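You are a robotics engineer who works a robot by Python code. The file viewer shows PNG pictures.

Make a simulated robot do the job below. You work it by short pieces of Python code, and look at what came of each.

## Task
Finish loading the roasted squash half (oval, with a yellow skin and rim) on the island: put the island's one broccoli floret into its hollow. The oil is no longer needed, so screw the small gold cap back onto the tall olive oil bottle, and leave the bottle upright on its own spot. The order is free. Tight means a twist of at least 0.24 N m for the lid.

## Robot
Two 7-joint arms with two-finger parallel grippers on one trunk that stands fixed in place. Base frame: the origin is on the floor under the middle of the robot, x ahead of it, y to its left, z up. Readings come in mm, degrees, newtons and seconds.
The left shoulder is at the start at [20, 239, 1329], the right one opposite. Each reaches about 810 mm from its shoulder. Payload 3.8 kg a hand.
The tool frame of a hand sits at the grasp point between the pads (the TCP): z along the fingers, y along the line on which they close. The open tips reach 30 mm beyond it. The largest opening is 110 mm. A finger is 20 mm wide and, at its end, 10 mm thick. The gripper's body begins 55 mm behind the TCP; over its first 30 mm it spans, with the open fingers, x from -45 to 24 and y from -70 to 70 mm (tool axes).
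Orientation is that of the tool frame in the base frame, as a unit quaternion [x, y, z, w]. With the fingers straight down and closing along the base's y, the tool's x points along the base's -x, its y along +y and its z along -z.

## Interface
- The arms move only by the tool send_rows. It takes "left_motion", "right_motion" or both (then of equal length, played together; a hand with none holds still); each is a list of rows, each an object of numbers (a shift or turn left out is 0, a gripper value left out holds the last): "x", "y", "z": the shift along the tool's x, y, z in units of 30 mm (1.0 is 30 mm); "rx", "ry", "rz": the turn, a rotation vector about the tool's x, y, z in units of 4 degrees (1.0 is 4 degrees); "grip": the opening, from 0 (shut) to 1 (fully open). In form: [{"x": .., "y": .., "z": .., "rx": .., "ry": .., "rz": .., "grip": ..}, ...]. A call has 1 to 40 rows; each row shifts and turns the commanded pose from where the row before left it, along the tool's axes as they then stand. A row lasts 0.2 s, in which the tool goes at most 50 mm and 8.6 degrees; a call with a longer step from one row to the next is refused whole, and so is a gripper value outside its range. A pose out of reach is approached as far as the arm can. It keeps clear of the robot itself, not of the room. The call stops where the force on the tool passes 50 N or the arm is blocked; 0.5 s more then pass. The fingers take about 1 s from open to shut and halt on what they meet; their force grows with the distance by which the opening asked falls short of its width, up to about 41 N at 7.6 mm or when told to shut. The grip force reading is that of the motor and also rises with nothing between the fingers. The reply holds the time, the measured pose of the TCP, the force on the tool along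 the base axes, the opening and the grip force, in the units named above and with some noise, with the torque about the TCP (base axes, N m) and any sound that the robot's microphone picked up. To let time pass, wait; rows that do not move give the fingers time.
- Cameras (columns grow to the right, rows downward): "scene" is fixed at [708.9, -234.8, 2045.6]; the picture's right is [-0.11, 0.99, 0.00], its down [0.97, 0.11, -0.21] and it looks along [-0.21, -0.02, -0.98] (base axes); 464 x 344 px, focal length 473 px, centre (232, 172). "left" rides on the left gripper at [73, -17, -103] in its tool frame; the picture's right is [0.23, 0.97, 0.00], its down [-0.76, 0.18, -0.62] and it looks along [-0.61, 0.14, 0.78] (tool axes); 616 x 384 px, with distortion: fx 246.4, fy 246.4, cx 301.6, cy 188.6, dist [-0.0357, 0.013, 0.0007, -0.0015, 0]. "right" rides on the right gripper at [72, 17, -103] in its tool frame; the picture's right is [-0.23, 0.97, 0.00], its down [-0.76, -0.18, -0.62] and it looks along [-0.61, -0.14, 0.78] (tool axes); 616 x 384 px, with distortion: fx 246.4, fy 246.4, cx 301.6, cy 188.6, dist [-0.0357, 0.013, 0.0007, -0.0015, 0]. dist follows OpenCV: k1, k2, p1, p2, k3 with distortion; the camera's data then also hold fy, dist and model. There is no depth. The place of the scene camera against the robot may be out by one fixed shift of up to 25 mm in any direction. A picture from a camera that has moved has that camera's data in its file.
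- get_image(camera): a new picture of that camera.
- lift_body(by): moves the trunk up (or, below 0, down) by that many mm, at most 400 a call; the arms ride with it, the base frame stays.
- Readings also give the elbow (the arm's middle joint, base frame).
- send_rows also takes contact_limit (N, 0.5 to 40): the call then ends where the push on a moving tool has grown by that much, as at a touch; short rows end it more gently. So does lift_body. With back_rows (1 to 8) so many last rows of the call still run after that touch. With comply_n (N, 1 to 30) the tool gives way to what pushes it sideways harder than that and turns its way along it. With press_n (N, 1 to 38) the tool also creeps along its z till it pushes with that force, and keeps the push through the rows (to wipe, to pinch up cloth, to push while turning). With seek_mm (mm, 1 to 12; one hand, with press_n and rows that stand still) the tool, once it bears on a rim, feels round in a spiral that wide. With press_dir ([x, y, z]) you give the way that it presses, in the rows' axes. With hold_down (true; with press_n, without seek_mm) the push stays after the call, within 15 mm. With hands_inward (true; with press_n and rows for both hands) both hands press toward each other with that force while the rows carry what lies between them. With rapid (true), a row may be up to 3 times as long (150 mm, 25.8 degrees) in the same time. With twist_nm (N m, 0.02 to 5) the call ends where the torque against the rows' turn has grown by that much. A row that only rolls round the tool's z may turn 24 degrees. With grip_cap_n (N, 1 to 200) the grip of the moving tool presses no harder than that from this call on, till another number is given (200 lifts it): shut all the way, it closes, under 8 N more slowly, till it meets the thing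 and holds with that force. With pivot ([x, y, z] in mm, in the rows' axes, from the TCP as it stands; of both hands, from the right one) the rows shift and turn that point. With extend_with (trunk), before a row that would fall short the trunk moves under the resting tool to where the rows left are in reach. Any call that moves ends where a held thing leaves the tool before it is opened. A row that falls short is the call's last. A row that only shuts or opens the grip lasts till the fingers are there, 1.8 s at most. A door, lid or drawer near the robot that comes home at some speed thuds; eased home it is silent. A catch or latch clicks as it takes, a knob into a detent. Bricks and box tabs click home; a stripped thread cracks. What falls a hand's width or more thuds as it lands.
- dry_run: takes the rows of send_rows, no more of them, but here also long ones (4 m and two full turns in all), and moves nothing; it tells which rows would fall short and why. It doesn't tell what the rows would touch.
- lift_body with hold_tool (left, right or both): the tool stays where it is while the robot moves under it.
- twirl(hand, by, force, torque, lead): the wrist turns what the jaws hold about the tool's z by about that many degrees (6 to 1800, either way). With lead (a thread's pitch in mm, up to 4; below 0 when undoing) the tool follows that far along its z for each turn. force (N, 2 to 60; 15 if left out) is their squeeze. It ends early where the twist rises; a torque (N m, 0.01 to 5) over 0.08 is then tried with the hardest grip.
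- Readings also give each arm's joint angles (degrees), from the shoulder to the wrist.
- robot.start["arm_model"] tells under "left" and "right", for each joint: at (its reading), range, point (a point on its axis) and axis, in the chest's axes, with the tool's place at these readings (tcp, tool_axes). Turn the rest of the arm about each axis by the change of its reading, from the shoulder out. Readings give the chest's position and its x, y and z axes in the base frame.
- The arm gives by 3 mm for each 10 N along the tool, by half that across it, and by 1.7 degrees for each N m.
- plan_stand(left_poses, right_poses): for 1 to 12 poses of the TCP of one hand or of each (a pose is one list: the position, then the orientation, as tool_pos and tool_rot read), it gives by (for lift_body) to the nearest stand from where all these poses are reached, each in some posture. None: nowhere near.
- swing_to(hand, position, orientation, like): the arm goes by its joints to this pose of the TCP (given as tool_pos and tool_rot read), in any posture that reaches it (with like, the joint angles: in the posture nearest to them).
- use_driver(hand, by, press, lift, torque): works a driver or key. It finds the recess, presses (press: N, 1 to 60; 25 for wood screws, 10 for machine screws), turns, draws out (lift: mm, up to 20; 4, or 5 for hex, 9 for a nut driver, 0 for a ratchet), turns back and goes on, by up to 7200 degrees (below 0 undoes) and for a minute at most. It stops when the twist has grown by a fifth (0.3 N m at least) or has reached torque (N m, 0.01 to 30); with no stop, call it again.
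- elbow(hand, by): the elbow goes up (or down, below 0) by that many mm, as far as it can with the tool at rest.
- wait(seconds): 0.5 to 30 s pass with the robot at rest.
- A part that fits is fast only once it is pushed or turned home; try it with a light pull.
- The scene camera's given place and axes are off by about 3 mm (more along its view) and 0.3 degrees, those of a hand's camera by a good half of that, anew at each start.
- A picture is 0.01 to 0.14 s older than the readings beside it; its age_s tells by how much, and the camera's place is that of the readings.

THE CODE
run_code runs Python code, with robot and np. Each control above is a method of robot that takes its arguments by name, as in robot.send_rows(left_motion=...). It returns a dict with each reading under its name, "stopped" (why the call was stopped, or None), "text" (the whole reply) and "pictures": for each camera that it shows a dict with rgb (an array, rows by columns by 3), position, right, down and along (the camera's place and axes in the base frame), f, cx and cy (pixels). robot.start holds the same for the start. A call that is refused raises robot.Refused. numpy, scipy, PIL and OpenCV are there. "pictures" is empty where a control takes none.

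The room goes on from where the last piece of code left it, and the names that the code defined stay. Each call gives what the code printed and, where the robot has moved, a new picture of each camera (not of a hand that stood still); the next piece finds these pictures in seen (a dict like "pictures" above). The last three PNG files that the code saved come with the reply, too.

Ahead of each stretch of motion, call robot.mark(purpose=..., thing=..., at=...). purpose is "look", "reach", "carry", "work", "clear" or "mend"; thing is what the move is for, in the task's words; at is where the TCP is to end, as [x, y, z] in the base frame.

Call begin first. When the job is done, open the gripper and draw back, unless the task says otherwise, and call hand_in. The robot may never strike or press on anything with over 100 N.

Request:
begin()

```text
The code runs in /workdir/runs/start0.
time: 0.0
left_tool_pos: [356.5, -11.8, 1401.2]
left_tool_rot: [0.0, 1.0, 0.0, 0.0]
left_ft_force: [0.0, -0.6, -0.4]
left_torque: [-0.01, -0.02, -0.01]
left_opening: 109.8
left_grip_force: 0.0
left_joint angles: [115.3, 8.8, -73.2, 85.9, -64.9, 110.7, -94.5]
left_elbow: [308.7, 260.3, 1473.9]
right_tool_pos: [274.9, -319.8, 1427.3]
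right_tool_rot: [0.0, 1.0, -0.001, -0.001]
right_ft_force: [0.6, 0.1, -0.5]
right_torque: [0.01, -0.02, -0.01]
right_opening: 110.1
right_grip_force: 0.1
right_joint angles: [2.0, 127.8, 32.8, 112.7, -41.0, 100.7, -141.5]
right_elbow: [37.5, -484.0, 1540.7]
trunk travel left (down, up): [-425.0, 145.0]
chest position: [1.4, -0.1, 1327.7]
chest axes: [[1.0, -0.0002, 0.0], [0.0002, 1.0, 0.0], [0.0, 0.0, 1.0]]
at 0 s; pictures: scene, right, left
```

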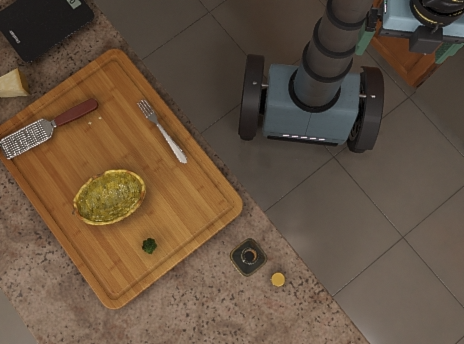

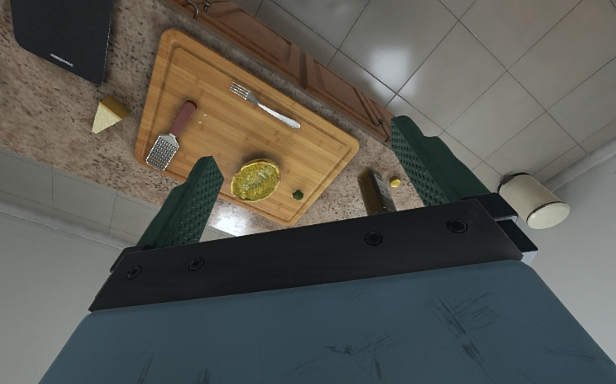

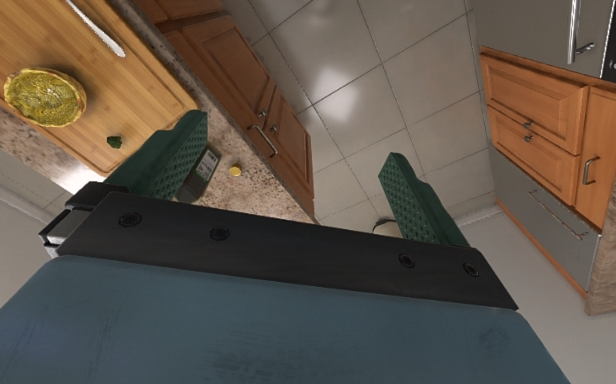

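```python
from PIL import Image
import cv2
print(robot.start.keys())
P=robot.start['pictures']
for k,p in P.items():
    print(k,{a:(b if a!='rgb' else b.shape) for a,b in p.items()})
print(robot.start['arm_model'])
def crop(p,box,s,name):
    im=Image.fromarray(p['rgb']).crop(box)
    im.resize((im.width*s,im.height*s),Image.BICUBIC).save(name)
crop(P['scene'],(60,150,320,330),4,'a.png')
crop(P['right'],(210,130,430,240),5,'b.png')
crop(P['left'],(0,50,270,220),4,'c.png')
```

```text
dict_keys(['stopped', 'text', 'time', 'left_tool_pos', 'left_tool_rot', 'left_ft_force', 'left_torque', 'left_opening', 'left_grip_force', 'left_joint angles', 'left_elbow', 'right_tool_pos', 'right_tool_rot', 'right_ft_force', 'right_torque', 'right_opening', 'right_grip_force', 'right_joint angles', 'right_elbow', 'trunk travel left (down, up)', 'chest position', 'chest axes', 'pictures', 'arm_model'])
scene {'position': array([ 708.9, -234.8, 2045.6]), 'right': array([-0.1141,  0.9935,  0.    ]), 'down': array([ 0.9708,  0.1115, -0.2124]), 'along': array([-0.211 , -0.0242, -0.9772]), 'f': 472.6, 'cx': 232.0, 'cy': 172.0, 'age_s': 0.022, 'rgb': (344, 464, 3)}
right {'position': array([ 201.6, -299.7, 1529.9]), 'right': array([ 2.274e-01,  9.737e-01, -6.000e-04]), 'down': array([ 0.7621, -0.1777,  0.6227]), 'along': array([ 0.6062, -0.1421, -0.7825]), 'f': 246.4, 'cx': 301.6, 'cy': 188.6, 'fy': 246.4, 'dist': array([-0.0357,  0.013 ,  0.0007, -0.0015,  0.    ]), 'model': 'radial', 'age_s': 0.021, 'rgb': (384, 616, 3)}
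left {'position': array([ 282.6,  -29.4, 1505.2]), 'right': array([-0.2269,  0.9739,  0.    ]), 'down': array([0.7611, 0.1773, 0.6239]), 'along': array([ 0.6076,  0.1417, -0.7815]), 'f': 246.4, 'cx': 301.6, 'cy': 188.6, 'fy': 246.4, 'dist': array([-0.0357,  0.013 ,  0.0007, -0.0015,  0.    ]), 'model': 'radial', 'age_s': 0.046, 'rgb': (384, 616, 3)}
{'left': {'at': [115.27, 8.76, -73.23, 85.86, -64.87, 110.66, -94.5], 'range': [[-66.0, 170.0], [-23.0, 147.0], [-147.0, 147.0], [2.0, 144.0], [-164.0, 164.0], [-115.0, 115.0], [-172.0, 172.0]], 'point': [[20.0, 169.8, 0.0], [20.0, 238.8, 0.0], [106.4, 253.5, 40.8], [308.4, 259.9, 145.6], [341.7, 177.6, 190.9], [356.6, -11.2, 262.3], [356.6, -11.2, 207.3]], 'axis': [[0.0, -1.0, 0.0], [-0.4268, 0.0, 0.9043], [-0.8938, -0.1522, -0.4219], [0.4484, -0.2852, -0.8471], [-0.0732, 0.9328, -0.3528], [0.9969, 0.0783, 0.0001], [-0.0001, -0.0001, 1.0]], 'slides': [False, False, False, False, False, False, False], 'tcp': [356.6, -11.2, 72.3], 'tool_axes': [[-1.0, 0.0002, -0.0001], [0.0002, 1.0, 0.0001], [0.0001, 0.0001, -1.0]]}, 'right': {'at': [1.99, 127.78, 32.85, 112.72, -41.01, 100.69, -141.48], 'range': [[-66.0, 170.0], [-23.0, 147.0], [-147.0, 147.0], [2.0, 144.0], [-164.0, 164.0], [-115.0, 115.0], [-172.0, 172.0]], 'point': [[20.0, -169.8, 0.0], [20.0, -238.8, 0.0], [17.9, -315.3, 59.2], [37.5, -483.8, 210.9], [119.6, -443.3, 250.5], [275.2, -319.5, 288.1], [275.2, -319.5, 233.1]], 'axis': [[0.0, -1.0, 0.0], [-0.9994, 0.0, -0.0347], [-0.0213, -0.7903, 0.6123], [-0.5651, 0.5147, 0.6448], [0.769, 0.6118, 0.1856], [-0.6226, 0.7826, 0.0], [0.0001, 0.0001, -1.0]], 'slides': [False, False, False, False, False, False, False], 'tcp': [275.2, -319.5, 98.1], 'tool_axes': [[-1.0, 0.0002, -0.0001], [0.0002, 1.0, 0.0001], [0.0001, 0.0001, -1.0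]]}}
at 0 s; pictures: a.png, b.png, c.png
```

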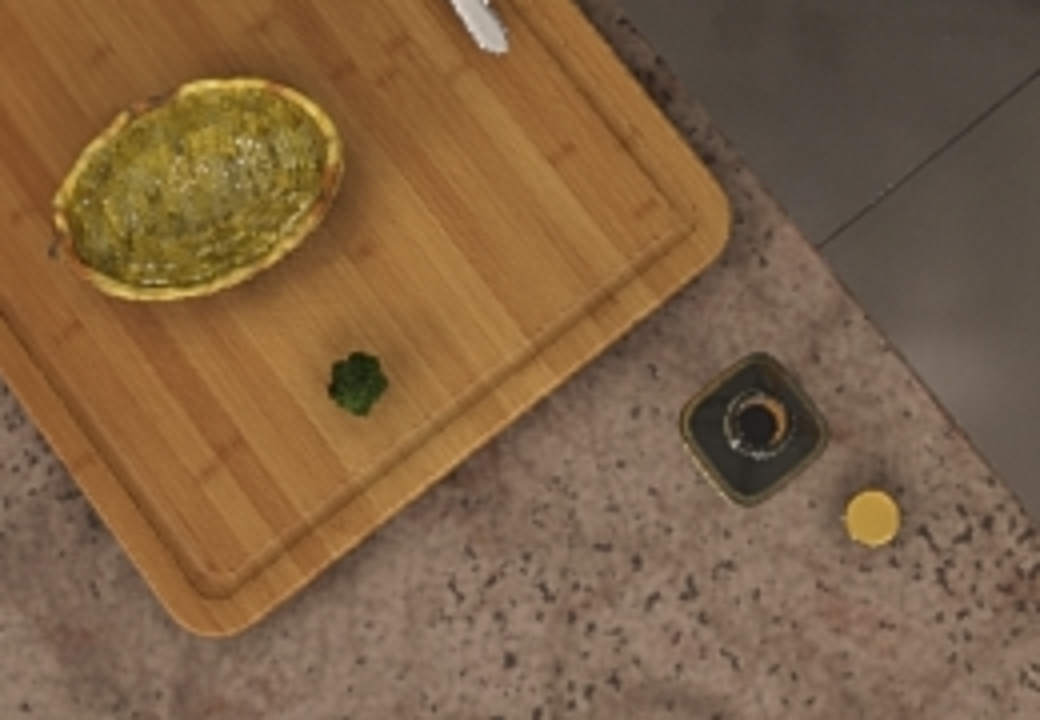

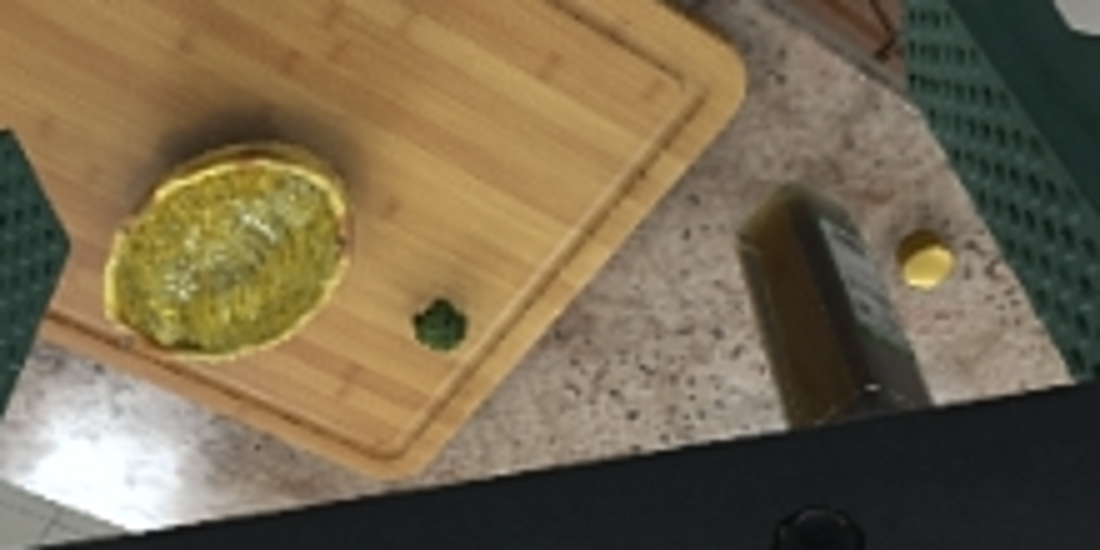

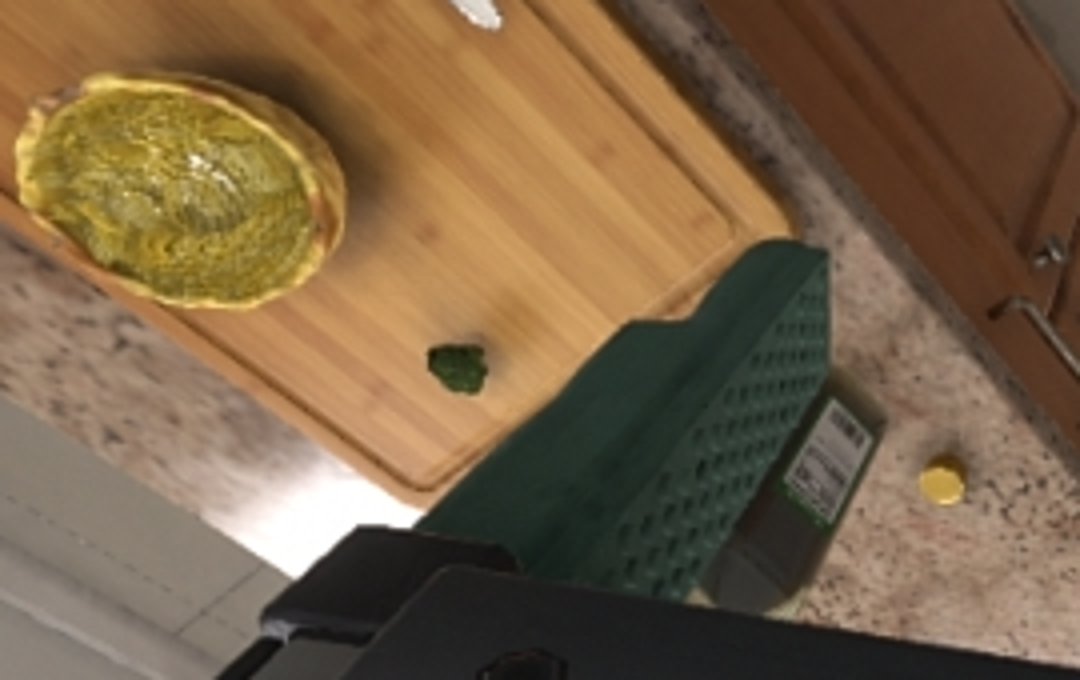

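```python
from scipy.spatial.transform import Rotation as R, Slerp
def ray(p,u,v):
    if 'dist' in p:
        K=np.array([[p['f'],0,p['cx']],[0,p['fy'],p['cy']],[0,0,1]])
        x,y=cv2.undistortPoints(np.array([[[u,v]]],float),K,np.array(p['dist']))[0,0]
    else:
        x,y=(u-p['cx'])/p['f'],(v-p['cy'])/p['f']
    d=p['along']+x*p['right']+y*p['down']
    return np.array(p['position'],float),d/np.linalg.norm(d)
def proj(p,X):
    X=np.atleast_2d(np.array(X,float))-p['position']
    c=np.stack([X@p['right'],X@p['down'],X@p['along']],1)
    if 'dist' in p:
        K=np.array([[p['f'],0,p['cx']],[0,p['fy'],p['cy']],[0,0,1]])
        return cv2.projectPoints(c,np.zeros(3),np.zeros(3),K,np.array(p['dist']))[0][:,0]
    return c[:,:2]/c[:,2:]*p['f']+[p['cx'],p['cy']]
def tri(*rs):
    A=np.zeros((3,3));b=np.zeros(3)
    for o,d in rs:
        M=np.eye(3)-np.outer(d,d);A+=M;b+=M@o
    X=np.linalg.solve(A,b)
    return X.round(1),[round(float(np.linalg.norm(np.cross(X-o,d))),1) for o,d in rs]
def atz(r,z):
    o,d=r;return (o+d*(z-o[2])/d[2]).round(1)
S,Rr,L=P['scene'],P['right'],P['left']
fs=lambda x,y:ray(S,60+x/4-.5,150+y/4-.5)
fr=lambda x,y:ray(Rr,210+x/5-.5,130+y/5-.5)
fl=lambda x,y:ray(L,0+x/4-.5,50+y/4-.5)
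for n,s,r,l in [('cap',(873,518),(927,266),(941,484)),('broc',(358,383),(440,325),(458,368)),('squash',(199,189),(228,257),(178,190)),('boardgroove',(695,228),(685,82),(738,235)),('groove2',(220,590),(390,456),(425,491))]:
    print(n,tri(fs(*s),fr(*r),fl(*l)),tri(fr(*r),fl(*l)))
print(tri(ray(S,185.5,162),ray(Rr,299,126),ray(L,124,55)),tri(ray(Rr,299,126),ray(L,124,55)))
for z in (900,950,1000,1100,1150,1200): print(z,atz(fs(757,424),z),atz(fs(755,428),z))
```

```text
cap (array([ 707. , -125.9,  931.8]), [3.3, 1.1, 2.3]) (array([ 709.3, -124. ,  929.4]), [0.0, 0.0])
broc (array([ 667.2, -424.8,  955.3]), [6.1, 3.3, 3.3]) (array([ 668.1, -421.8,  954.8]), [1.2, 1.2])
squash (array([ 570. , -525.2,  982.2]), [6.8, 6.4, 0.5]) (array([ 563.9, -514.8,  992.1]), [0.4, 0.4])
boardgroove (array([ 551.2, -252.7,  930.2]), [2.8, 3.1, 2.7]) (array([ 553.5, -254.8,  926. ]), [2.3, 2.3])
groove2 (array([ 791.8, -489. ,  933.5]), [6.6, 1.5, 5.8]) (array([ 802.3, -491.3,  923.6]), [1.5, 1.5])
(array([ 459.6, -370.7,  936.5]), [6.0, 3.6, 2.6]) (array([ 459.8, -367.2,  937.7]), [0.4, 0.4])
900 [ 659.8 -200.1  900. ] [ 662.2 -201.1  900. ]
950 [ 661.9 -201.6  950. ] [ 664.3 -202.5  950. ]
1000 [ 664.1 -203.2 1000. ] [ 666.3 -204.  1000. ]
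1100 [ 668.3 -206.2 1100. ] [ 670.4 -207.  1100. ]
1150 [ 670.5 -207.7 1150. ] [ 672.4 -208.4 1150. ]
1200 [ 672.6 -209.2 1200. ] [ 674.5 -209.9 1200. ]
at 0 s; pictures: none, as the robot has not moved
```

```python
from scipy.optimize import least_squares
AM=robot.start['arm_model']
def fk(h,q,zs):
    m=AM[h];Rm=np.eye(3);t=np.zeros(3);pts=[]
    for i in range(7):
        a=np.array(m['axis'][i]);a=a/np.linalg.norm(a);p=np.array(m['point'][i])
        pts.append(Rm@p+t+[0,0,zs])
        Ri=R.from_rotvec(a*np.radians(q[i]-m['at'][i])).as_matrix()
        t=t+Rm@(p-Ri@p);Rm=Rm@Ri
    return Rm@np.array(m['tcp'])+t+[0,0,zs],R.from_matrix(Rm@np.array(m['tool_axes']).T),np.array(pts)
def ori(yaw,tilt,top=True):
    y,t=np.radians([yaw,tilt])
    z=np.array([np.cos(y)*np.sin(t),np.sin(y)*np.sin(t),-np.cos(t)])
    x=np.array([np.cos(y)*np.cos(t),np.sin(y)*np.cos(t),np.sin(t)])*(1 if top else -1)
    return R.from_matrix(np.stack([x,np.cross(z,x),z],1))
def ik(h,p,r,zs,q0):
    lo,hi=np.array(AM[h]['range']).T
    def f(q):
        P_,R_,_=fk(h,q,zs)
        return np.r_[P_-p,np.degrees((R_*r.inv()).as_rotvec())*3,0.01*(q-q0)]
    s=least_squares(f,np.clip(q0,lo+1,hi-1),bounds=(lo,hi))
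    return s.x.round(0),round(float(np.linalg.norm(s.fun[:6])),1)
qR=np.array(robot.start['right_joint angles']);qL=np.array(robot.start['left_joint angles'])
for top in (True,False):
    print('top',top)
    q=qR.copy(); 
    if top:q[6]=0
    for n,p,yaw,t in [('broc',[657,-420,965],-15,30),('sq',[560,-515,1000],-20,25),('cap',[696,-118,942],-32,50),('s0',[650,-210,1210],55,50),('s1',[645,-200,1210],0,50),('s2',[650,-190,1210],-55,50)]:
        q,e=ik('right',np.array(p),ori(yaw,t,top),1200,q);print(n,q,e,fk('right',q,1200)[2][3].round())
    q,e=ik('left',np.array([655,-195,1020]),ori(-42,75,top),1200,qL);print('L',q,e,fk('left',q,1200)[2][3].round())
print(robot.plan_stand(right_poses=[[660,-200,1220,0,1,0,0]]))
print(robot.plan_stand(right_poses=[[660,-200,1220,1,0,0,0]]))
print(robot.plan_stand(right_poses=[[696,-118,942,*ori(-32,50).as_quat()],[650,-210,1210,*ori(55,50).as_quat()],[650,-190,1210,*ori(-55,50).as_quat()]],left_poses=[[655,-195,1020,*ori(-42,75).as_quat()]]))
def avg(cam,n=8):
    ps=[robot.get_image(camera=cam)['pictures'][cam] for _ in range(n)]
    p=dict(ps[-1]);p['rgb']=np.mean([x['rgb'] for x in ps],0).round().astype(np.uint8)
    for k in('position','right','down','along'):p[k]=np.mean([x[k] for x in ps],0)
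    return p
S0,R0,L0=avg('scene'),avg('right'),avg('left')
crop(S0,(220,228,300,298),12,'a.png')
crop(R0,(345,155,415,225),12,'b.png')
crop(L0,(165,135,255,215),12,'c.png')
```

```text
top True
broc [-66. 147.  22.  68. -66.  25.  39.] 20.8 [ 284. -405. 1287.]
sq [-54. 133.  17.  75. -64.  36.  31.] 0.0 [ 220. -469. 1310.]
cap [ -66.  147.   44.   97. -132.   36.  115.] 165.0 [ 286. -397. 1295.]
s0 [ -50.  147.   31.   71. -164.  -39.  101.] 36.0 [ 250. -402. 1360.]
s1 [ -59.  147.   65.   85. -105.   55.   60.] 0.0 [ 271. -392. 1336.]
s2 [ -66.  147.   77.   89. -121.   84.  101.] 86.1 [ 284. -390. 1310.]
L [  55.  -23.  -29.   41. -154.   24.  -14.] 0.0 [ 273.  100. 1054.]
top False
broc [ -66.  147.   22.   68.  -66.   25. -141.] 20.9 [ 284. -405. 1287.]
sq [ -54.  133.   17.   75.  -64.   36. -149.] 0.0 [ 220. -469. 1310.]
cap [ -66.  147.   44.   97. -132.   36.  -65.] 165.0 [ 286. -397. 1295.]
s0 [ -50.  147.   31.   71. -164.  -39.  -79.] 36.0 [ 250. -402. 1360.]
s1 [ -59.  147.   65.   85. -105.   55. -120.] 0.0 [ 271. -392. 1336.]
s2 [ -66.  147.   77.   89. -121.   84.  -79.] 86.1 [ 284. -390. 1310.]
L [  73.  -12.  -83.   41. -158.   13. -129.] 0.0 [ 317.  143. 1113.]
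{'stopped': None, 'text': 'by: None', 'by': None, 'pictures': {}}
{'stopped': None, 'text': 'by: None', 'by': None, 'pictures': {}}
{'stopped': None, 'text': 'by: None', 'by': None, 'pictures': {}}
at 4 s; pictures: scene, a.png, b.png, c.png
```

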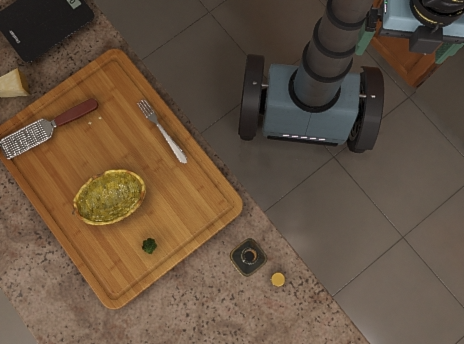

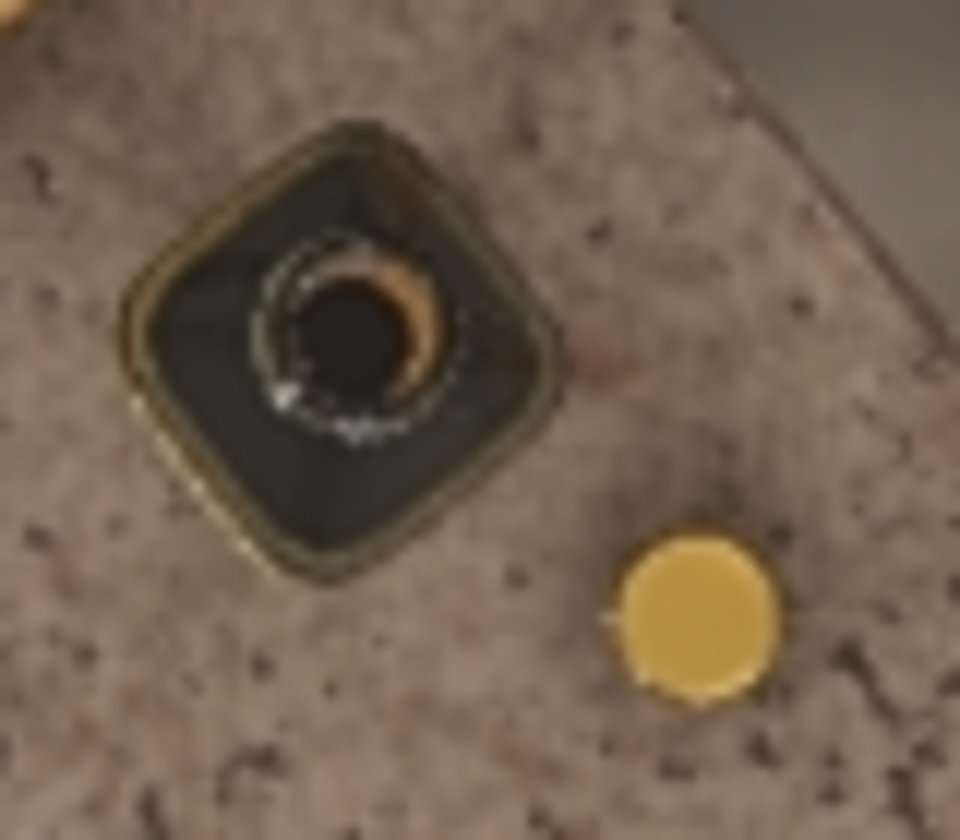

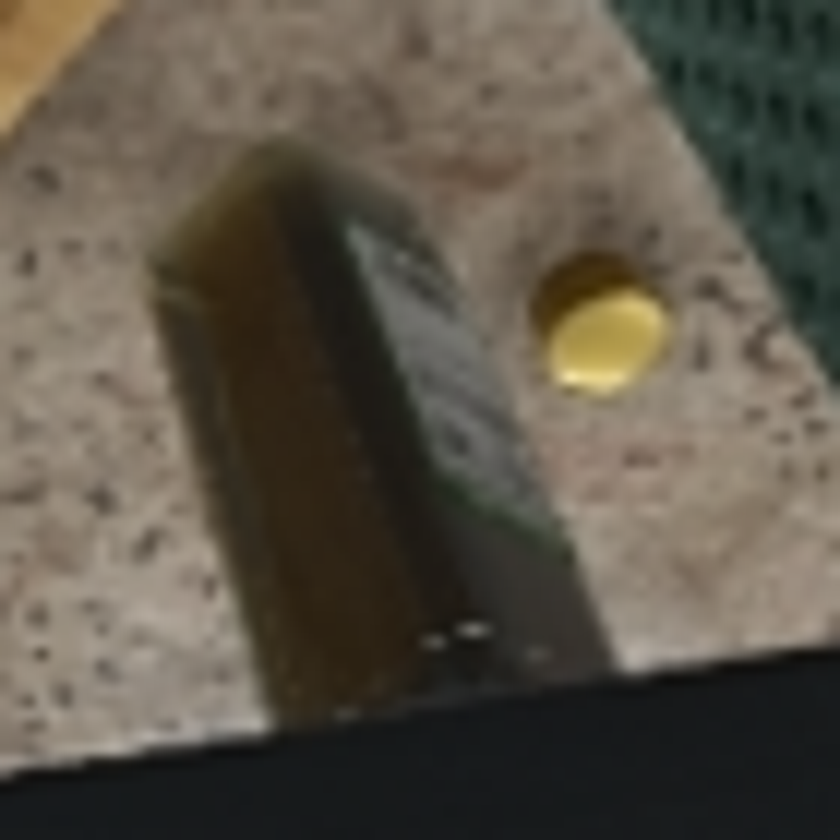

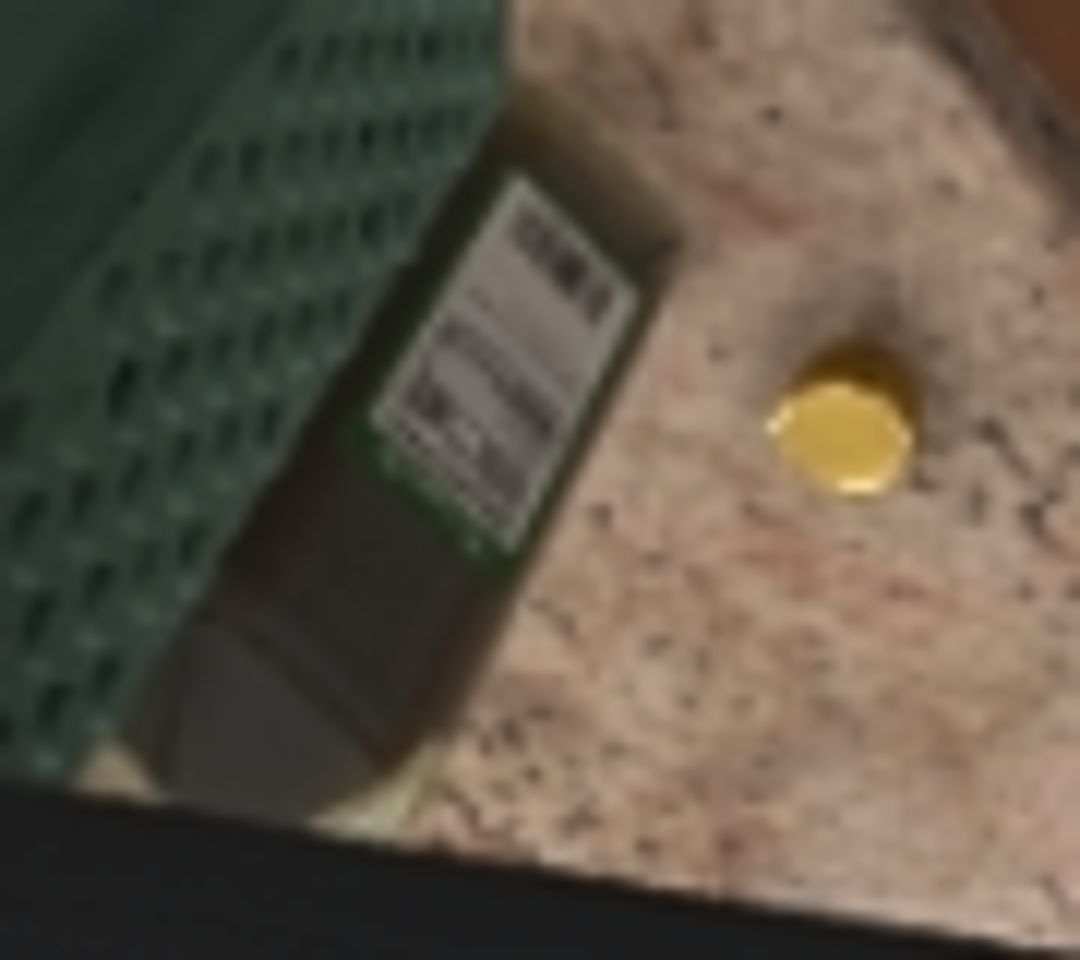

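```python
for top in (True,False):
  for q0 in ([90,20,-60,50,60,50,0],[70,10,0,50,0,50,0],[70,10,0,50,0,-50,0],[110,20,-110,50,-60,50,0]):
    print('top',top,q0)
    q=np.array(q0,float)
    for n,p,yaw,t in [('broc',[657,-420,965],-15,30),('sq',[560,-515,1000],-20,25),('cap',[696,-118,942],-32,50),('s0',[650,-210,1210],55,50),('s1',[645,-200,1210],0,50),('s2',[650,-190,1210],-55,50)]:
        q,e=ik('right',np.array(p),ori(yaw,t,top),1200,q);print(n,q,e,fk('right',q,1200)[2][3].round())
for top in (True,False):
    for n,p,yaw,t in [('broc',[657,-420,965],-15,30),('sq',[560,-515,1000],-20,25),('cap',[696,-118,942],-32,50),('s0',[650,-210,1210],55,50),('s1',[645,-200,1210],0,50),('s2',[650,-190,1210],-55,50)]:
        print(top,n,robot.plan_stand(right_poses=[[*p,*ori(yaw,t,top).as_quat()]])['text'])
    print('L',robot.plan_stand(left_poses=[[655,-195,1020,*ori(-42,75,top).as_quat()]])['text'])
```

```text
top True [90, 20, -60, 50, 60, 50, 0]
broc [ 107.   33. -147.   58.  -67.   34.   34.] 0.0 [ 294. -401. 1258.]
sq [ 121.   54. -147.   75.  -79.   44.   35.] 0.0 [ 206. -490. 1283.]
cap [  93.   -9. -147.   40.  -99.   53.  101.] 0.0 [ 337. -172. 1192.]
s0 [101.  37. -84.  59. -61.  63. -36.] 0.0 [ 290. -409. 1255.]
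s1 [ 104.   36.  -87.   85. -119.   69.   53.] 0.0 [ 290. -404. 1269.]
s2 [ 106.    7.  -95.   50. -127.  101.   89.] 0.0 [ 332. -249. 1287.]
top True [70, 10, 0, 50, 0, 50, 0]
broc [  71.   42.  -65.   58. -123.   66.   31.] 0.0 [ 268. -435. 1128.]
sq [  69.   62.  -63.   75. -114.   74.   31.] 0.0 [ 188. -511. 1150.]
cap [  73.   -0.  -82.   40. -157.   72.   84.] 0.0 [ 329. -209. 1110.]
s0 [ 81.  27. -36.  59. -99.  84. -32.] 0.0 [ 315. -370. 1177.]
s1 [  76.   23.  -40.   85. -146.   91.   33.] 0.0 [ 321. -347. 1148.]
s2 [  91.    4.  -59.   50. -164.  110.   75.] 0.0 [ 343. -236. 1221.]
top True [70, 10, 0, 50, 0, -50, 0]
broc [  59.   34.  -36.   58.   38.  -75. -159.] 0.0 [ 270. -405. 1078.]
sq [  51.   52.  -28.   75.   49.  -86. -157.] 0.0 [ 199. -484. 1088.]
cap [  65.   -3.  -57.   40.    1.  -74. -105.] 0.0 [ 317. -197. 1079.]
s0 [ 105.   45.  -93.   85.   90.  -45. -172.] 67.7 [ 261. -446. 1263.]
s1 [ 110.   36.  -98.   85.   66.  -64. -124.] 0.0 [ 283. -405. 1291.]
s2 [ 110.    7. -104.   50.   62.  -97.  -88.] 0.0 [ 326. -250. 1304.]
top True [110, 20, -110, 50, -60, 50, 0]
broc [ 102.   37. -134.   58.  -79.   40.   37.] 0.0 [ 289. -416. 1236.]
sq [ 117.   57. -139.   75.  -84.   48.   36.] 0.0 [ 201. -499. 1267.]
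cap [  92.   -7. -141.   40. -104.   55.  100.] 0.0 [ 338. -181. 1188.]
s0 [ 99.  37. -80.  59. -64.  64. -35.] 0.0 [ 291. -410. 1248.]
s1 [ 101.   36.  -83.   85. -121.   71.   52.] 0.0 [ 292. -405. 1257.]
s2 [ 104.    7.  -91.   50. -131.  103.   88.] 0.0 [ 334. -249. 1278.]
top False [90, 20, -60, 50, 60, 50, 0]
broc [ 83.  44. -90.  58.  71. -57.  35.] 0.0 [ 271. -441. 1169.]
sq [ 86.  64. -89.  75.  75. -66.  34.] 0.0 [ 188. -516. 1189.]
cap [  80.   -0. -101.   40.   39.  -68.   91.] 0.0 [ 337. -210. 1138.]
s0 [ 86.  32. -50.  59.  92. -77. -32.] 0.0 [ 306. -390. 1199.]
s1 [ 82.  29. -53.  85.  43. -86.  40.] 0.0 [ 313. -374. 1177.]
s2 [  93.    5.  -64.   50.   21. -110.   78.] 0.0 [ 342. -240. 1230.]
top False [70, 10, 0, 50, 0, 50, 0]
broc [ 54.  17.   3.  58.   6. -83.   3.] 0.0 [ 286. -335. 1043.]
sq [  46.   27.   12.   75.   12. -101.   -1.] 0.0 [ 245. -391. 1023.]
cap [ 57. -13. -22.  40. -31. -70.  61.] 0.0 [ 296. -155. 1053.]
s0 [  75.    7.    6.   59.   41. -104.  -43.] 0.0 [ 336. -281. 1146.]
s1 [  65.   -2.   -4.   85.   -1. -100.    5.] 0.0 [ 324. -225. 1091.]
s2 [  80.  -10.  -18.   50.  -32. -107.   55.] 0.0 [ 336. -174. 1173.]
top False [70, 10, 0, 50, 0, -50, 0]
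broc [ 54.  15.   6.  58.   3. -83.   1.] 0.0 [ 289. -325. 1041.]
sq [  47.   24.   15.   75.    8. -101.   -3.] 0.0 [ 253. -377. 1022.]
cap [ 57. -14. -19.  40. -33. -69.  60.] 0.0 [ 296. -151. 1054.]
s0 [  75.    6.    8.   59.   39. -104.  -44.] 0.0 [ 337. -277. 1145.]
s1 [  65.   -4.   -3.   85.   -3. -100.    3.] 0.0 [ 324. -215. 1091.]
s2 [  80.  -11.  -16.   50.  -34. -107.   54.] 0.0 [ 335. -169. 1173.]
top False [110, 20, -110, 50, -60, 50, 0]
broc [ 100.   39. -127.   58.  -85.   43. -143.] 0.0 [ 285. -423. 1228.]
sq [ 112.   60. -130.   75.  -88.   52. -144.] 0.0 [ 195. -507. 1250.]
cap [  90.   -5. -133.   40. -112.   58.  -81.] 0.0 [ 339. -189. 1180.]
s0 [ 105.   45.  -93.   85.  -90.   45. -172.] 67.7 [ 261. -446. 1263.]
s1 [ 110.   36.  -98.   85. -114.   64. -124.] 0.0 [ 283. -405. 1291.]
s2 [ 110.    7. -104.   50. -118.   97.  -88.] 0.0 [ 326. -250. 1304.]
True broc by: -200.0
True sq by: -100.0
True cap by: -200.0
True s0 by: 0.0
True s1 by: 0.0
True s2 by: 0.0
L by: -200.0
False broc by: -200.0
False sq by: -100.0
False cap by: -200.0
False s0 by: 0.0
False s1 by: 0.0
False s2 by: 0.0
L by: -200.0
at 8 s; pictures: scene
```

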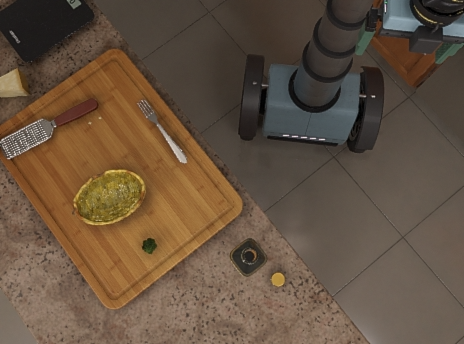

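```python
gs=lambda x,y:ray(S0,220+x/12-.5,228+y/12-.5)
gr=lambda x,y:ray(R0,345+x/12-.5,155+y/12-.5)
gl=lambda x,y:ray(L0,165+x/12-.5,135+y/12-.5)
print('captop',tri(gs(699,620),gr(608,341),gl(841,438)),tri(gr(608,341),gl(841,438)))
print('capbot',tri(gr(590,304),gl(858,398)))
print('label corners')
for r,l in [((345,222),(520,175)),((440,278),(640,295)),((445,470),(370,420)),((560,535),(510,555))]:
    print(tri(gr(*r),gl(*l)))
for z in (1100,1120): print([atz(gs(*c),z) for c in [(360,120),(565,360),(325,585),(122,325)]])
def onplane(r,p0,n):
    o,d=r;n=np.array(n,float);return (o+d*((np.array(p0)-o)@n)/(d@n)).round(1)
n=[np.cos(np.radians(138)),np.sin(np.radians(138)),0]
for c in [(230,590),(420,750),(530,85),(680,230)]: print(onplane(gl(*c),np.array([665,-203,0])+30*np.array(n),n))
print('edge',atz(ray(S0,265,210),915),atz(ray(S0,368,343),915))
crop(S0,(62,160,172,262),9,'a.png')
crop(R0,(220,148,320,218),10,'b.png')
crop(L0,(0,58,135,160),8,'c.png')
for zz in (1020,1060):
  for t in (75,85):
    print(zz,t,robot.plan_stand(right_poses=[[650,-210,1210,*ori(55,50).as_quat()],[650,-190,1210,*ori(-55,50).as_quat()]],left_poses=[[655,-195,zz,*ori(-42,t).as_quat()]])['text'])
```

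```text
captop (array([ 707.3, -125.6,  933.3]), [3.7, 1.5, 2.3]) (array([ 709. , -123.7,  931.6]), [0.5, 0.5])
capbot (array([ 709.4, -123.3,  914.6]), [0.1, 0.1])
label corners
(array([ 640.8, -191.6,  951.8]), [0.4, 0.4])
(array([ 670.9, -167.8,  942.8]), [1.1, 1.1])
(array([ 639.4, -191.5, 1046.4]), [0.5, 0.5])
(array([ 667.7, -166.6, 1043.3]), [1.1, 1.1])
[array([ 633.1, -208.5, 1100. ]), array([ 668.2, -170.9, 1100. ]), array([ 708.6, -206.1, 1100. ]), array([ 670.9, -243.8, 1100. ])]
[array([ 634.7, -209. , 1120. ]), array([ 669.1, -172.2, 1120. ]), array([ 708.6, -206.7, 1120. ]), array([ 671.7, -243.6, 1120. ])]
[ 632.6 -194.1 1108.9]
[ 660.8 -162.9 1110.3]
[ 631.3 -195.6  931.2]
[ 660.9 -162.7  931.1]
edge [ 548.7 -173.2  915. ] [824.1  89.2 915. ]
1020 75 by: None
1020 85 by: None
1060 75 by: None
1060 85 by: None
at 12 s; pictures: scene, a.png, b.png, c.png
```

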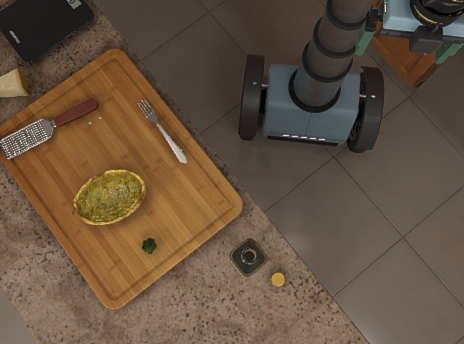

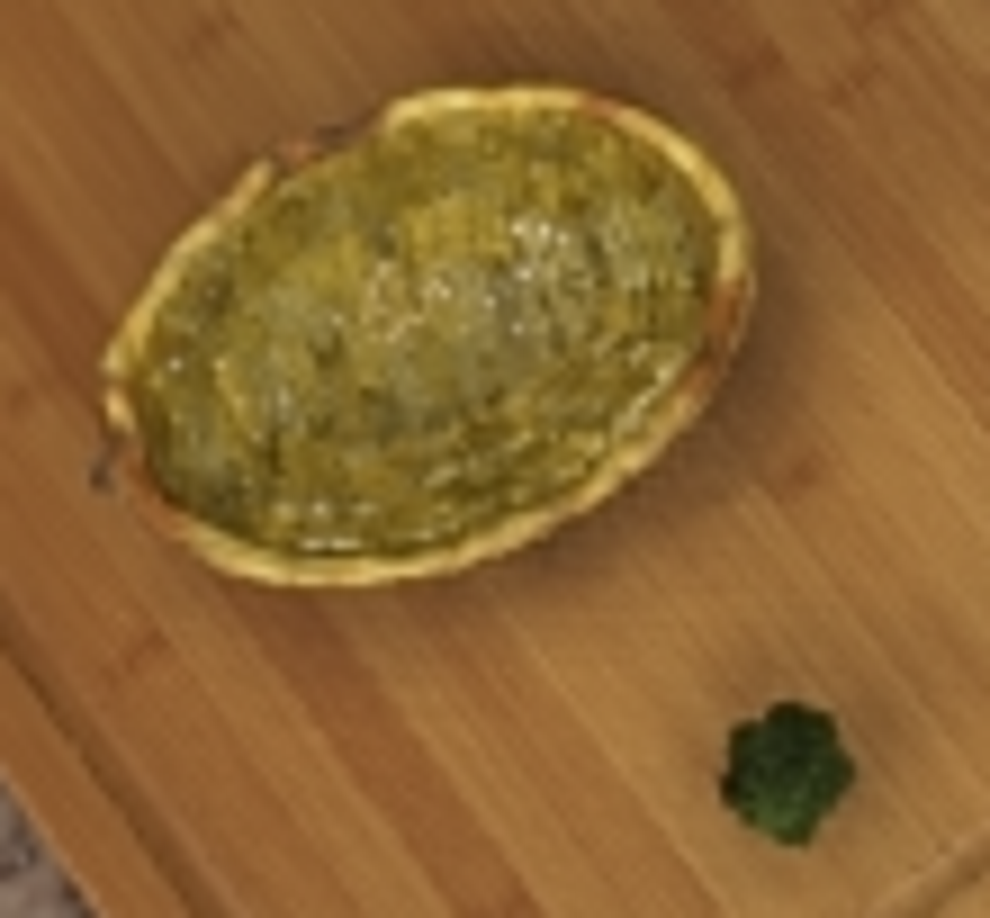

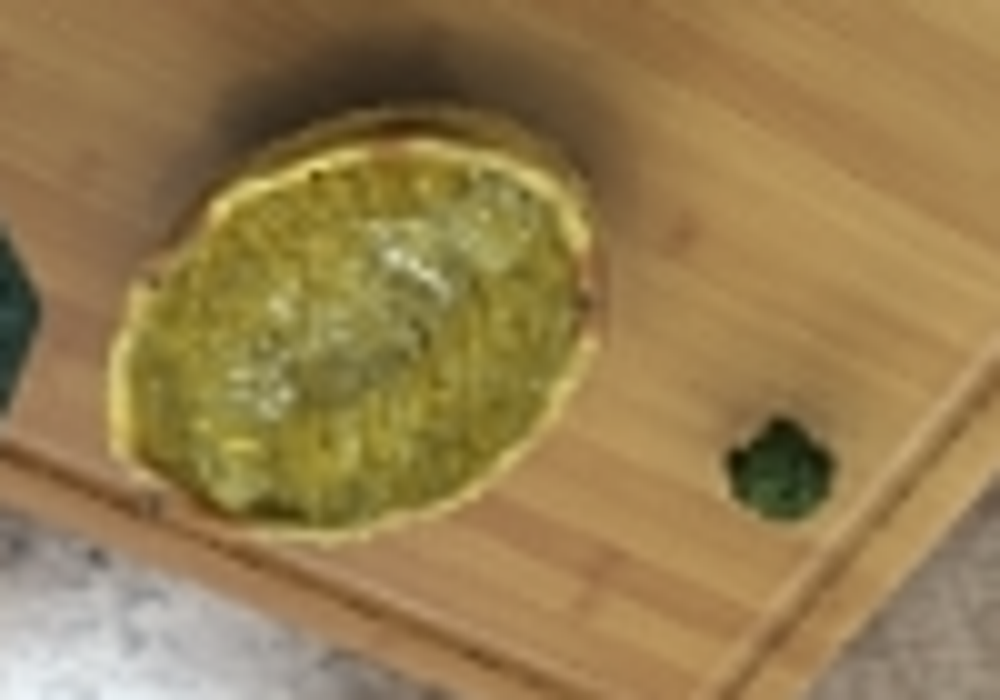

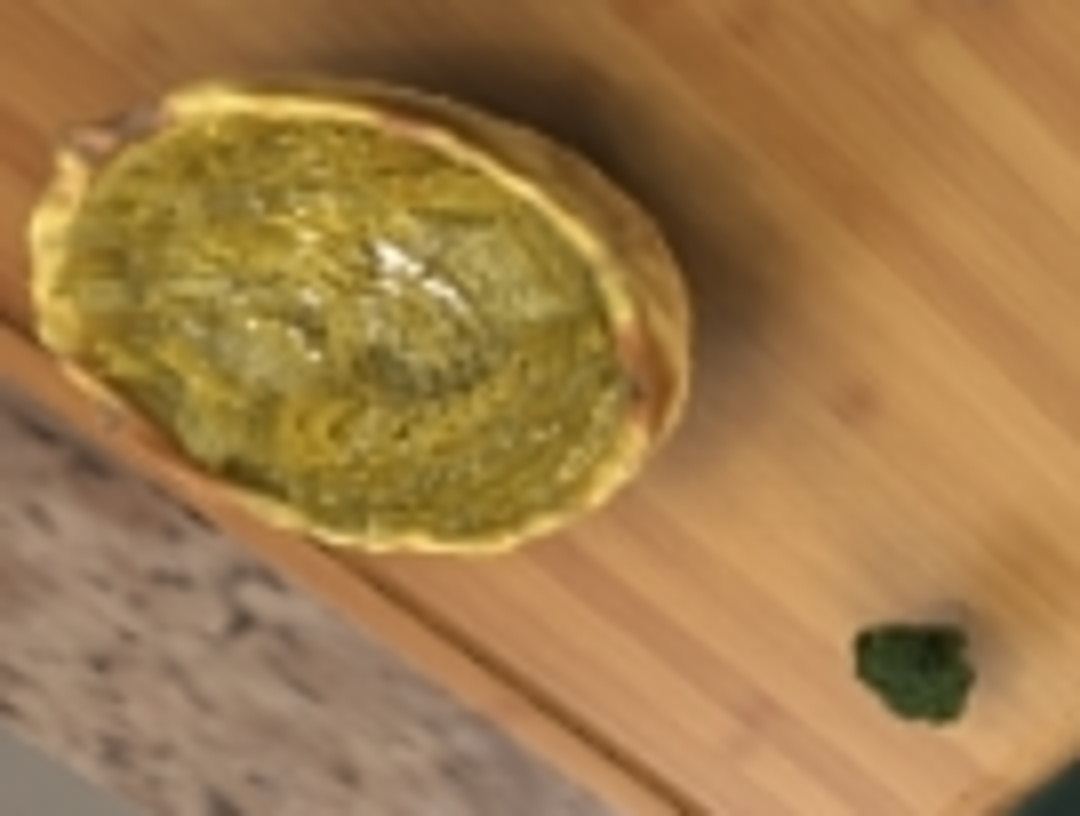

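```python
hs=lambda x,y:ray(S0,62+x/9-.5,160+y/9-.5)
hr=lambda x,y:ray(R0,220+x/10-.5,148+y/10-.5)
hl=lambda x,y:ray(L0,0+x/8-.5,58+y/8-.5)
for s,r,l in [((600,105),(400,148),(400,127)),((705,355),(585,297),(638,392)),((262,168),(140,288),(70,160)),((395,110),(218,210),(175,102)),((100,475),(152,508),(113,422)),((787,772),(781,474),(917,672))]:
    print(tri(hs(*s),hr(*r),hl(*l)),tri(hr(*r),hl(*l)))
B=np.array([672,-203,1200.])
def rp(yaw,t): 
    r=ori(yaw,t);return [*(B-r.apply([0,0,20])),*r.as_quat()]
for zz,t in ((1020,80),(1060,85),(1080,90)):
    lp=[[665,-196,zz,*ori(-42,t).as_quat()]]
    print(zz,t,'alone',robot.plan_stand(left_poses=lp)['text'])
    for yaw in (60,30,0,-30,-50):
        print('  ',yaw,robot.plan_stand(right_poses=[rp(yaw,50)],left_poses=lp)['text'])
```

```text
(array([ 509.6, -488.8,  991.5]), [8.1, 5.4, 3.0]) (array([ 508.7, -482.4,  994.7]), [0.7, 0.7])
(array([ 569.1, -454.7,  988.9]), [6.5, 3.6, 3.9]) (array([ 570.8, -452. ,  987.6]), [1.7, 1.7])
(array([ 536.2, -571.4,  991.3]), [8.1, 4.8, 3.6]) (array([ 536.7, -566.3,  992.1]), [1.0, 1.0])
(array([ 516.8, -541.4,  990.2]), [7.5, 4.6, 3.0]) (array([ 516.8, -536. ,  991.9]), [0.0, 0.0])
(array([ 615.7, -602.2,  983.4]), [6.1, 3.9, 2.3]) (array([ 614.8, -597.1,  985.4]), [0.3, 0.3])
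(array([ 667.4, -424.4,  955.9]), [6.4, 3.2, 3.4]) (array([ 668.8, -421.5,  955. ]), [0.5, 0.5])
1020 80 alone by: None
   60 by: None
   30 by: None
   0 by: None
   -30 by: None
   -50 by: None
1060 85 alone by: None
   60 by: None
   30 by: None
   0 by: None
   -30 by: None
   -50 by: None
1080 90 alone by: None
   60 by: None
   30 by: None
   0 by: None
   -30 by: None
   -50 by: None
at 15 s; pictures: scene
```

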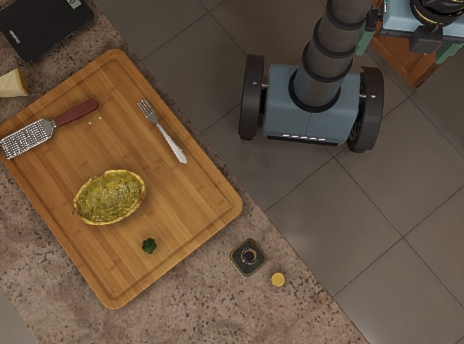

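```python
st=dict(robot.start)
def pose(h): return np.array(st[h+'_tool_pos'],float),R.from_quat(st[h+'_tool_rot'])
def row(p0,r0,p1,r1,g=None):
    d=r0.inv().apply(np.array(p1,float)-p0)/30;w=np.degrees((r0.inv()*r1).as_rotvec())/4
    o=dict(zip(('x','y','z','rx','ry','rz'),map(float,[*d,*w])))
    if g is not None:o['grip']=float(g)
    return o
import time
t0=time.time()
for back in (10,18,26,34):
    r=ori(-42,85);p=np.array([672,-203,1060])-r.apply([0,0,back]);w=p-r.apply([0,0,190])
    print(back,np.linalg.norm(w[:2]-[21,239]).round(),robot.plan_stand(left_poses=[[*p,*r.as_quat()]])['text'])
for back in (0,10,20):
    r=ori(-42,85);p=np.array([672,-203,1260])-r.apply([0,0,back])
    print(back,robot.dry_run(left_motion=[row(*pose('left'),p,r)])['text'])
for x in (780,790,800,810,820):
    print(x,robot.plan_stand(right_poses=[[x,-239,1328,*ori(0,90).as_quat()]])['text'])
print(robot.dry_run(right_motion=[row(*pose('right'),[657,-420,1165],ori(-15,30))])['text'])
print(time.time()-t0)
```

```text
10 590.0 by: None
18 582.0 by: -200.0
26 574.0 by: -200.0
34 567.0 by: -200.0
0 every row is in reach
10 every row is in reach
20 every row is in reach
780 by: 0.0
790 by: 0.0
800 by: 0.0
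810 by: None
820 by: None
right hand would fall short: row 1 (row 1: joint 6, 7 at its end (1 is at the shoulder); short by 357.0 mm and 125.0 degrees; another posture of the arm reaches the last pose; with extend_with the robot looks for a place from which the rows are in reach)
81.76775741577148
at 19 s; pictures: scene
```

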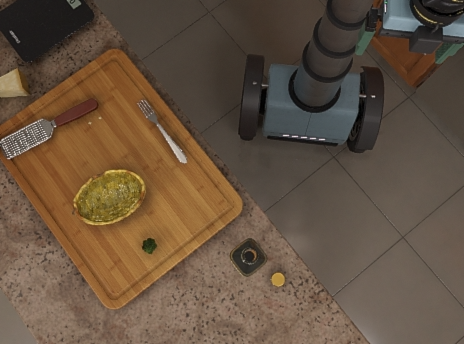

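```python
BR=np.array([667.5,-422,952.])
rb=ori(-42,30)
pre=BR-rb.apply([0,0,110])
q1,e=ik('right',pre,rb,1148,np.array([105,25,-110,50,-110,70,80.]));print(pre,q1,e)
for s in np.linspace(0,1,11):
    p,r,pts=fk('right',qR+(q1-qR)*s,1148);print(p.round(),r.apply([0,0,1]).round(2),pts[3].round(),pts[5].round())
r=ori(-42,85);p=np.array([672,-203,1020+180])-r.apply([0,0,8])
print(robot.dry_run(left_motion=[row(*pose('left'),p,r)])['text'])
```

```text
[ 626.6270346  -385.19781665 1047.26279442] [ 108.   40. -110.   68. -103.   77.   72.] 0.0
[ 275. -320. 1246.] [-0. -0. -1.] [  37. -484. 1359.] [ 275. -320. 1436.]
[ 293. -389. 1236.] [ 0.12  0.13 -0.98] [  11. -516. 1315.] [ 271. -414. 1423.]
[ 311. -449. 1205.] [ 0.21  0.24 -0.95] [   2. -541. 1264.] [ 271. -494. 1386.]
[ 336. -488. 1158.] [ 0.26  0.32 -0.91] [  11. -556. 1213.] [ 286. -548. 1331.]
[ 370. -502. 1103.] [ 0.27  0.37 -0.89] [  37. -561. 1169.] [ 318. -572. 1272.]
[ 412. -492. 1051.] [ 0.26  0.39 -0.89] [  76. -557. 1137.] [ 364. -565. 1220.]
[ 458. -465. 1011.] [ 0.22  0.36 -0.91] [ 124. -544. 1121.] [ 416. -533. 1183.]
[ 504. -432.  987.] [ 0.2   0.27 -0.94] [ 173. -523. 1122.] [ 466. -483. 1166.]
[ 547. -404.  983.] [ 0.21  0.12 -0.97] [ 218. -495. 1141.] [ 507. -426. 1167.]
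[ 588. -389. 1002.] [ 0.27 -0.1  -0.96] [ 253. -462. 1175.] [ 538. -370. 1185.]
[ 627. -388. 1052.] [ 0.37 -0.34 -0.86] [ 275. -425. 1220.] [ 556. -323. 1216.]
every row is in reach
at 23 s; pictures: scene
```

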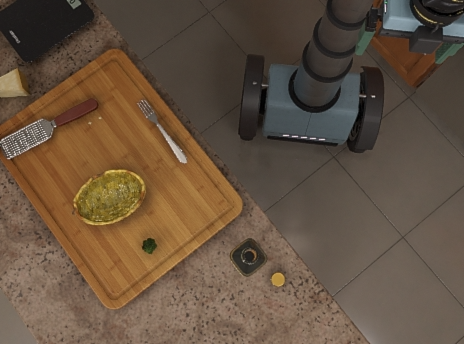

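```python
def upd(r):
    st.update({k:v for k,v in r.items() if k!='pictures'});return r
robot.mark(purpose='reach',thing='broccoli floret',at=[662,-417,964])
r=upd(robot.swing_to(hand='right',position=[float(v) for v in pre+[0,0,180]],orientation=[float(v) for v in rb.as_quat()],like=[float(v) for v in q1]))
print(r['text'])
R1=avg('right',4)
```

```text
time: 27.5
left_tool_pos: [356.3, -12.1, 1401.2]
left_tool_rot: [0.0, 1.0, 0.0, 0.0]
left_ft_force: [0.4, 0.3, -0.6]
left_torque: [0.0, 0.03, -0.02]
left_opening: 109.8
left_grip_force: 0.0
left_joint angles: [115.4, 8.8, -73.4, 85.9, -64.8, 110.5, -94.6]
left_elbow: [310.1, 263.6, 1474.7]
right_tool_pos: [626.9, -385.6, 1227.5]
right_tool_rot: [0.902, -0.345, 0.244, 0.092]
right_ft_force: [0.8, 0.3, 0.5]
right_torque: [0.03, 0.02, -0.02]
right_opening: 110.1
right_grip_force: 0.1
right_joint angles: [106.4, 40.4, -107.9, 68.7, -104.4, 77.3, 71.7]
right_elbow: [277.7, -424.7, 1394.5]
trunk travel left (down, up): [-425.0, 145.0]
chest position: [1.3, -0.4, 1328.0]
chest axes: [[1.0, 0.0, 0.0001], [0.0, 1.0, 0.0002], [-0.0001, -0.0002, 1.0]]
at 28 s; pictures: scene, right
```

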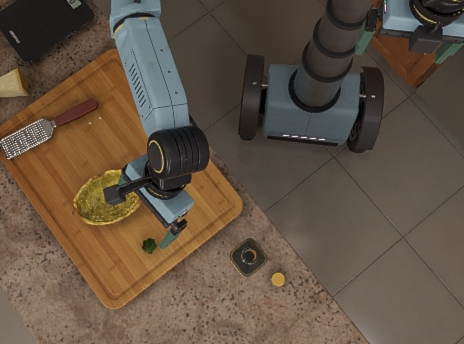

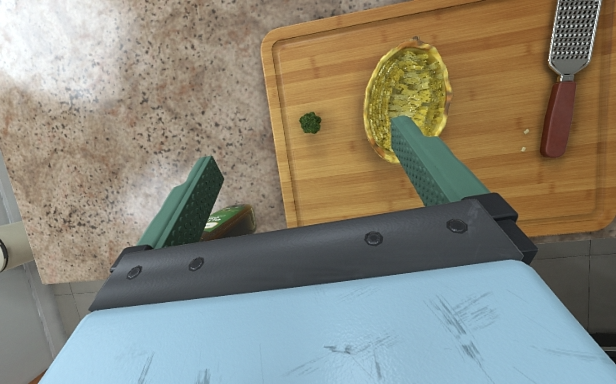

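```python
r=upd(robot.lift_body(by=-180));print(r['text'])
R2=avg('right',4);L2=avg('left',4);S2=avg('scene',4)
crop(R1,(280,25,470,175),6,'a.png')
crop(R2,(250,0,616,230),3,'b.png')
crop(L2,(0,0,616,384),2,'c.png')
```

```text
time: 34.0
left_tool_pos: [356.4, -11.9, 1221.5]
left_tool_rot: [0.0, 1.0, 0.0, 0.0]
left_ft_force: [0.3, 0.6, 0.1]
left_torque: [0.0, -0.02, -0.01]
left_opening: 109.8
left_grip_force: 0.1
left_joint angles: [115.2, 8.7, -73.1, 85.9, -65.0, 110.8, -94.5]
left_elbow: [309.1, 259.5, 1292.4]
right_tool_pos: [626.7, -385.4, 1047.5]
right_tool_rot: [0.902, -0.344, 0.244, 0.093]
right_ft_force: [0.1, -0.9, -0.1]
right_torque: [-0.01, 0.04, 0.0]
right_opening: 110.1
right_grip_force: 0.0
right_joint angles: [106.3, 40.5, -107.8, 68.6, -104.4, 77.3, 71.5]
right_elbow: [275.0, -427.4, 1217.4]
trunk travel left (down, up): [-245.0, 325.0]
chest position: [-0.3, 0.6, 1149.4]
chest axes: [[1.0, 0.0, 0.0], [0.0, 1.0, 0.0], [0.0, 0.0, 1.0]]
at 34 s; pictures: scene, right, left, a.png, b.png, c.png
```

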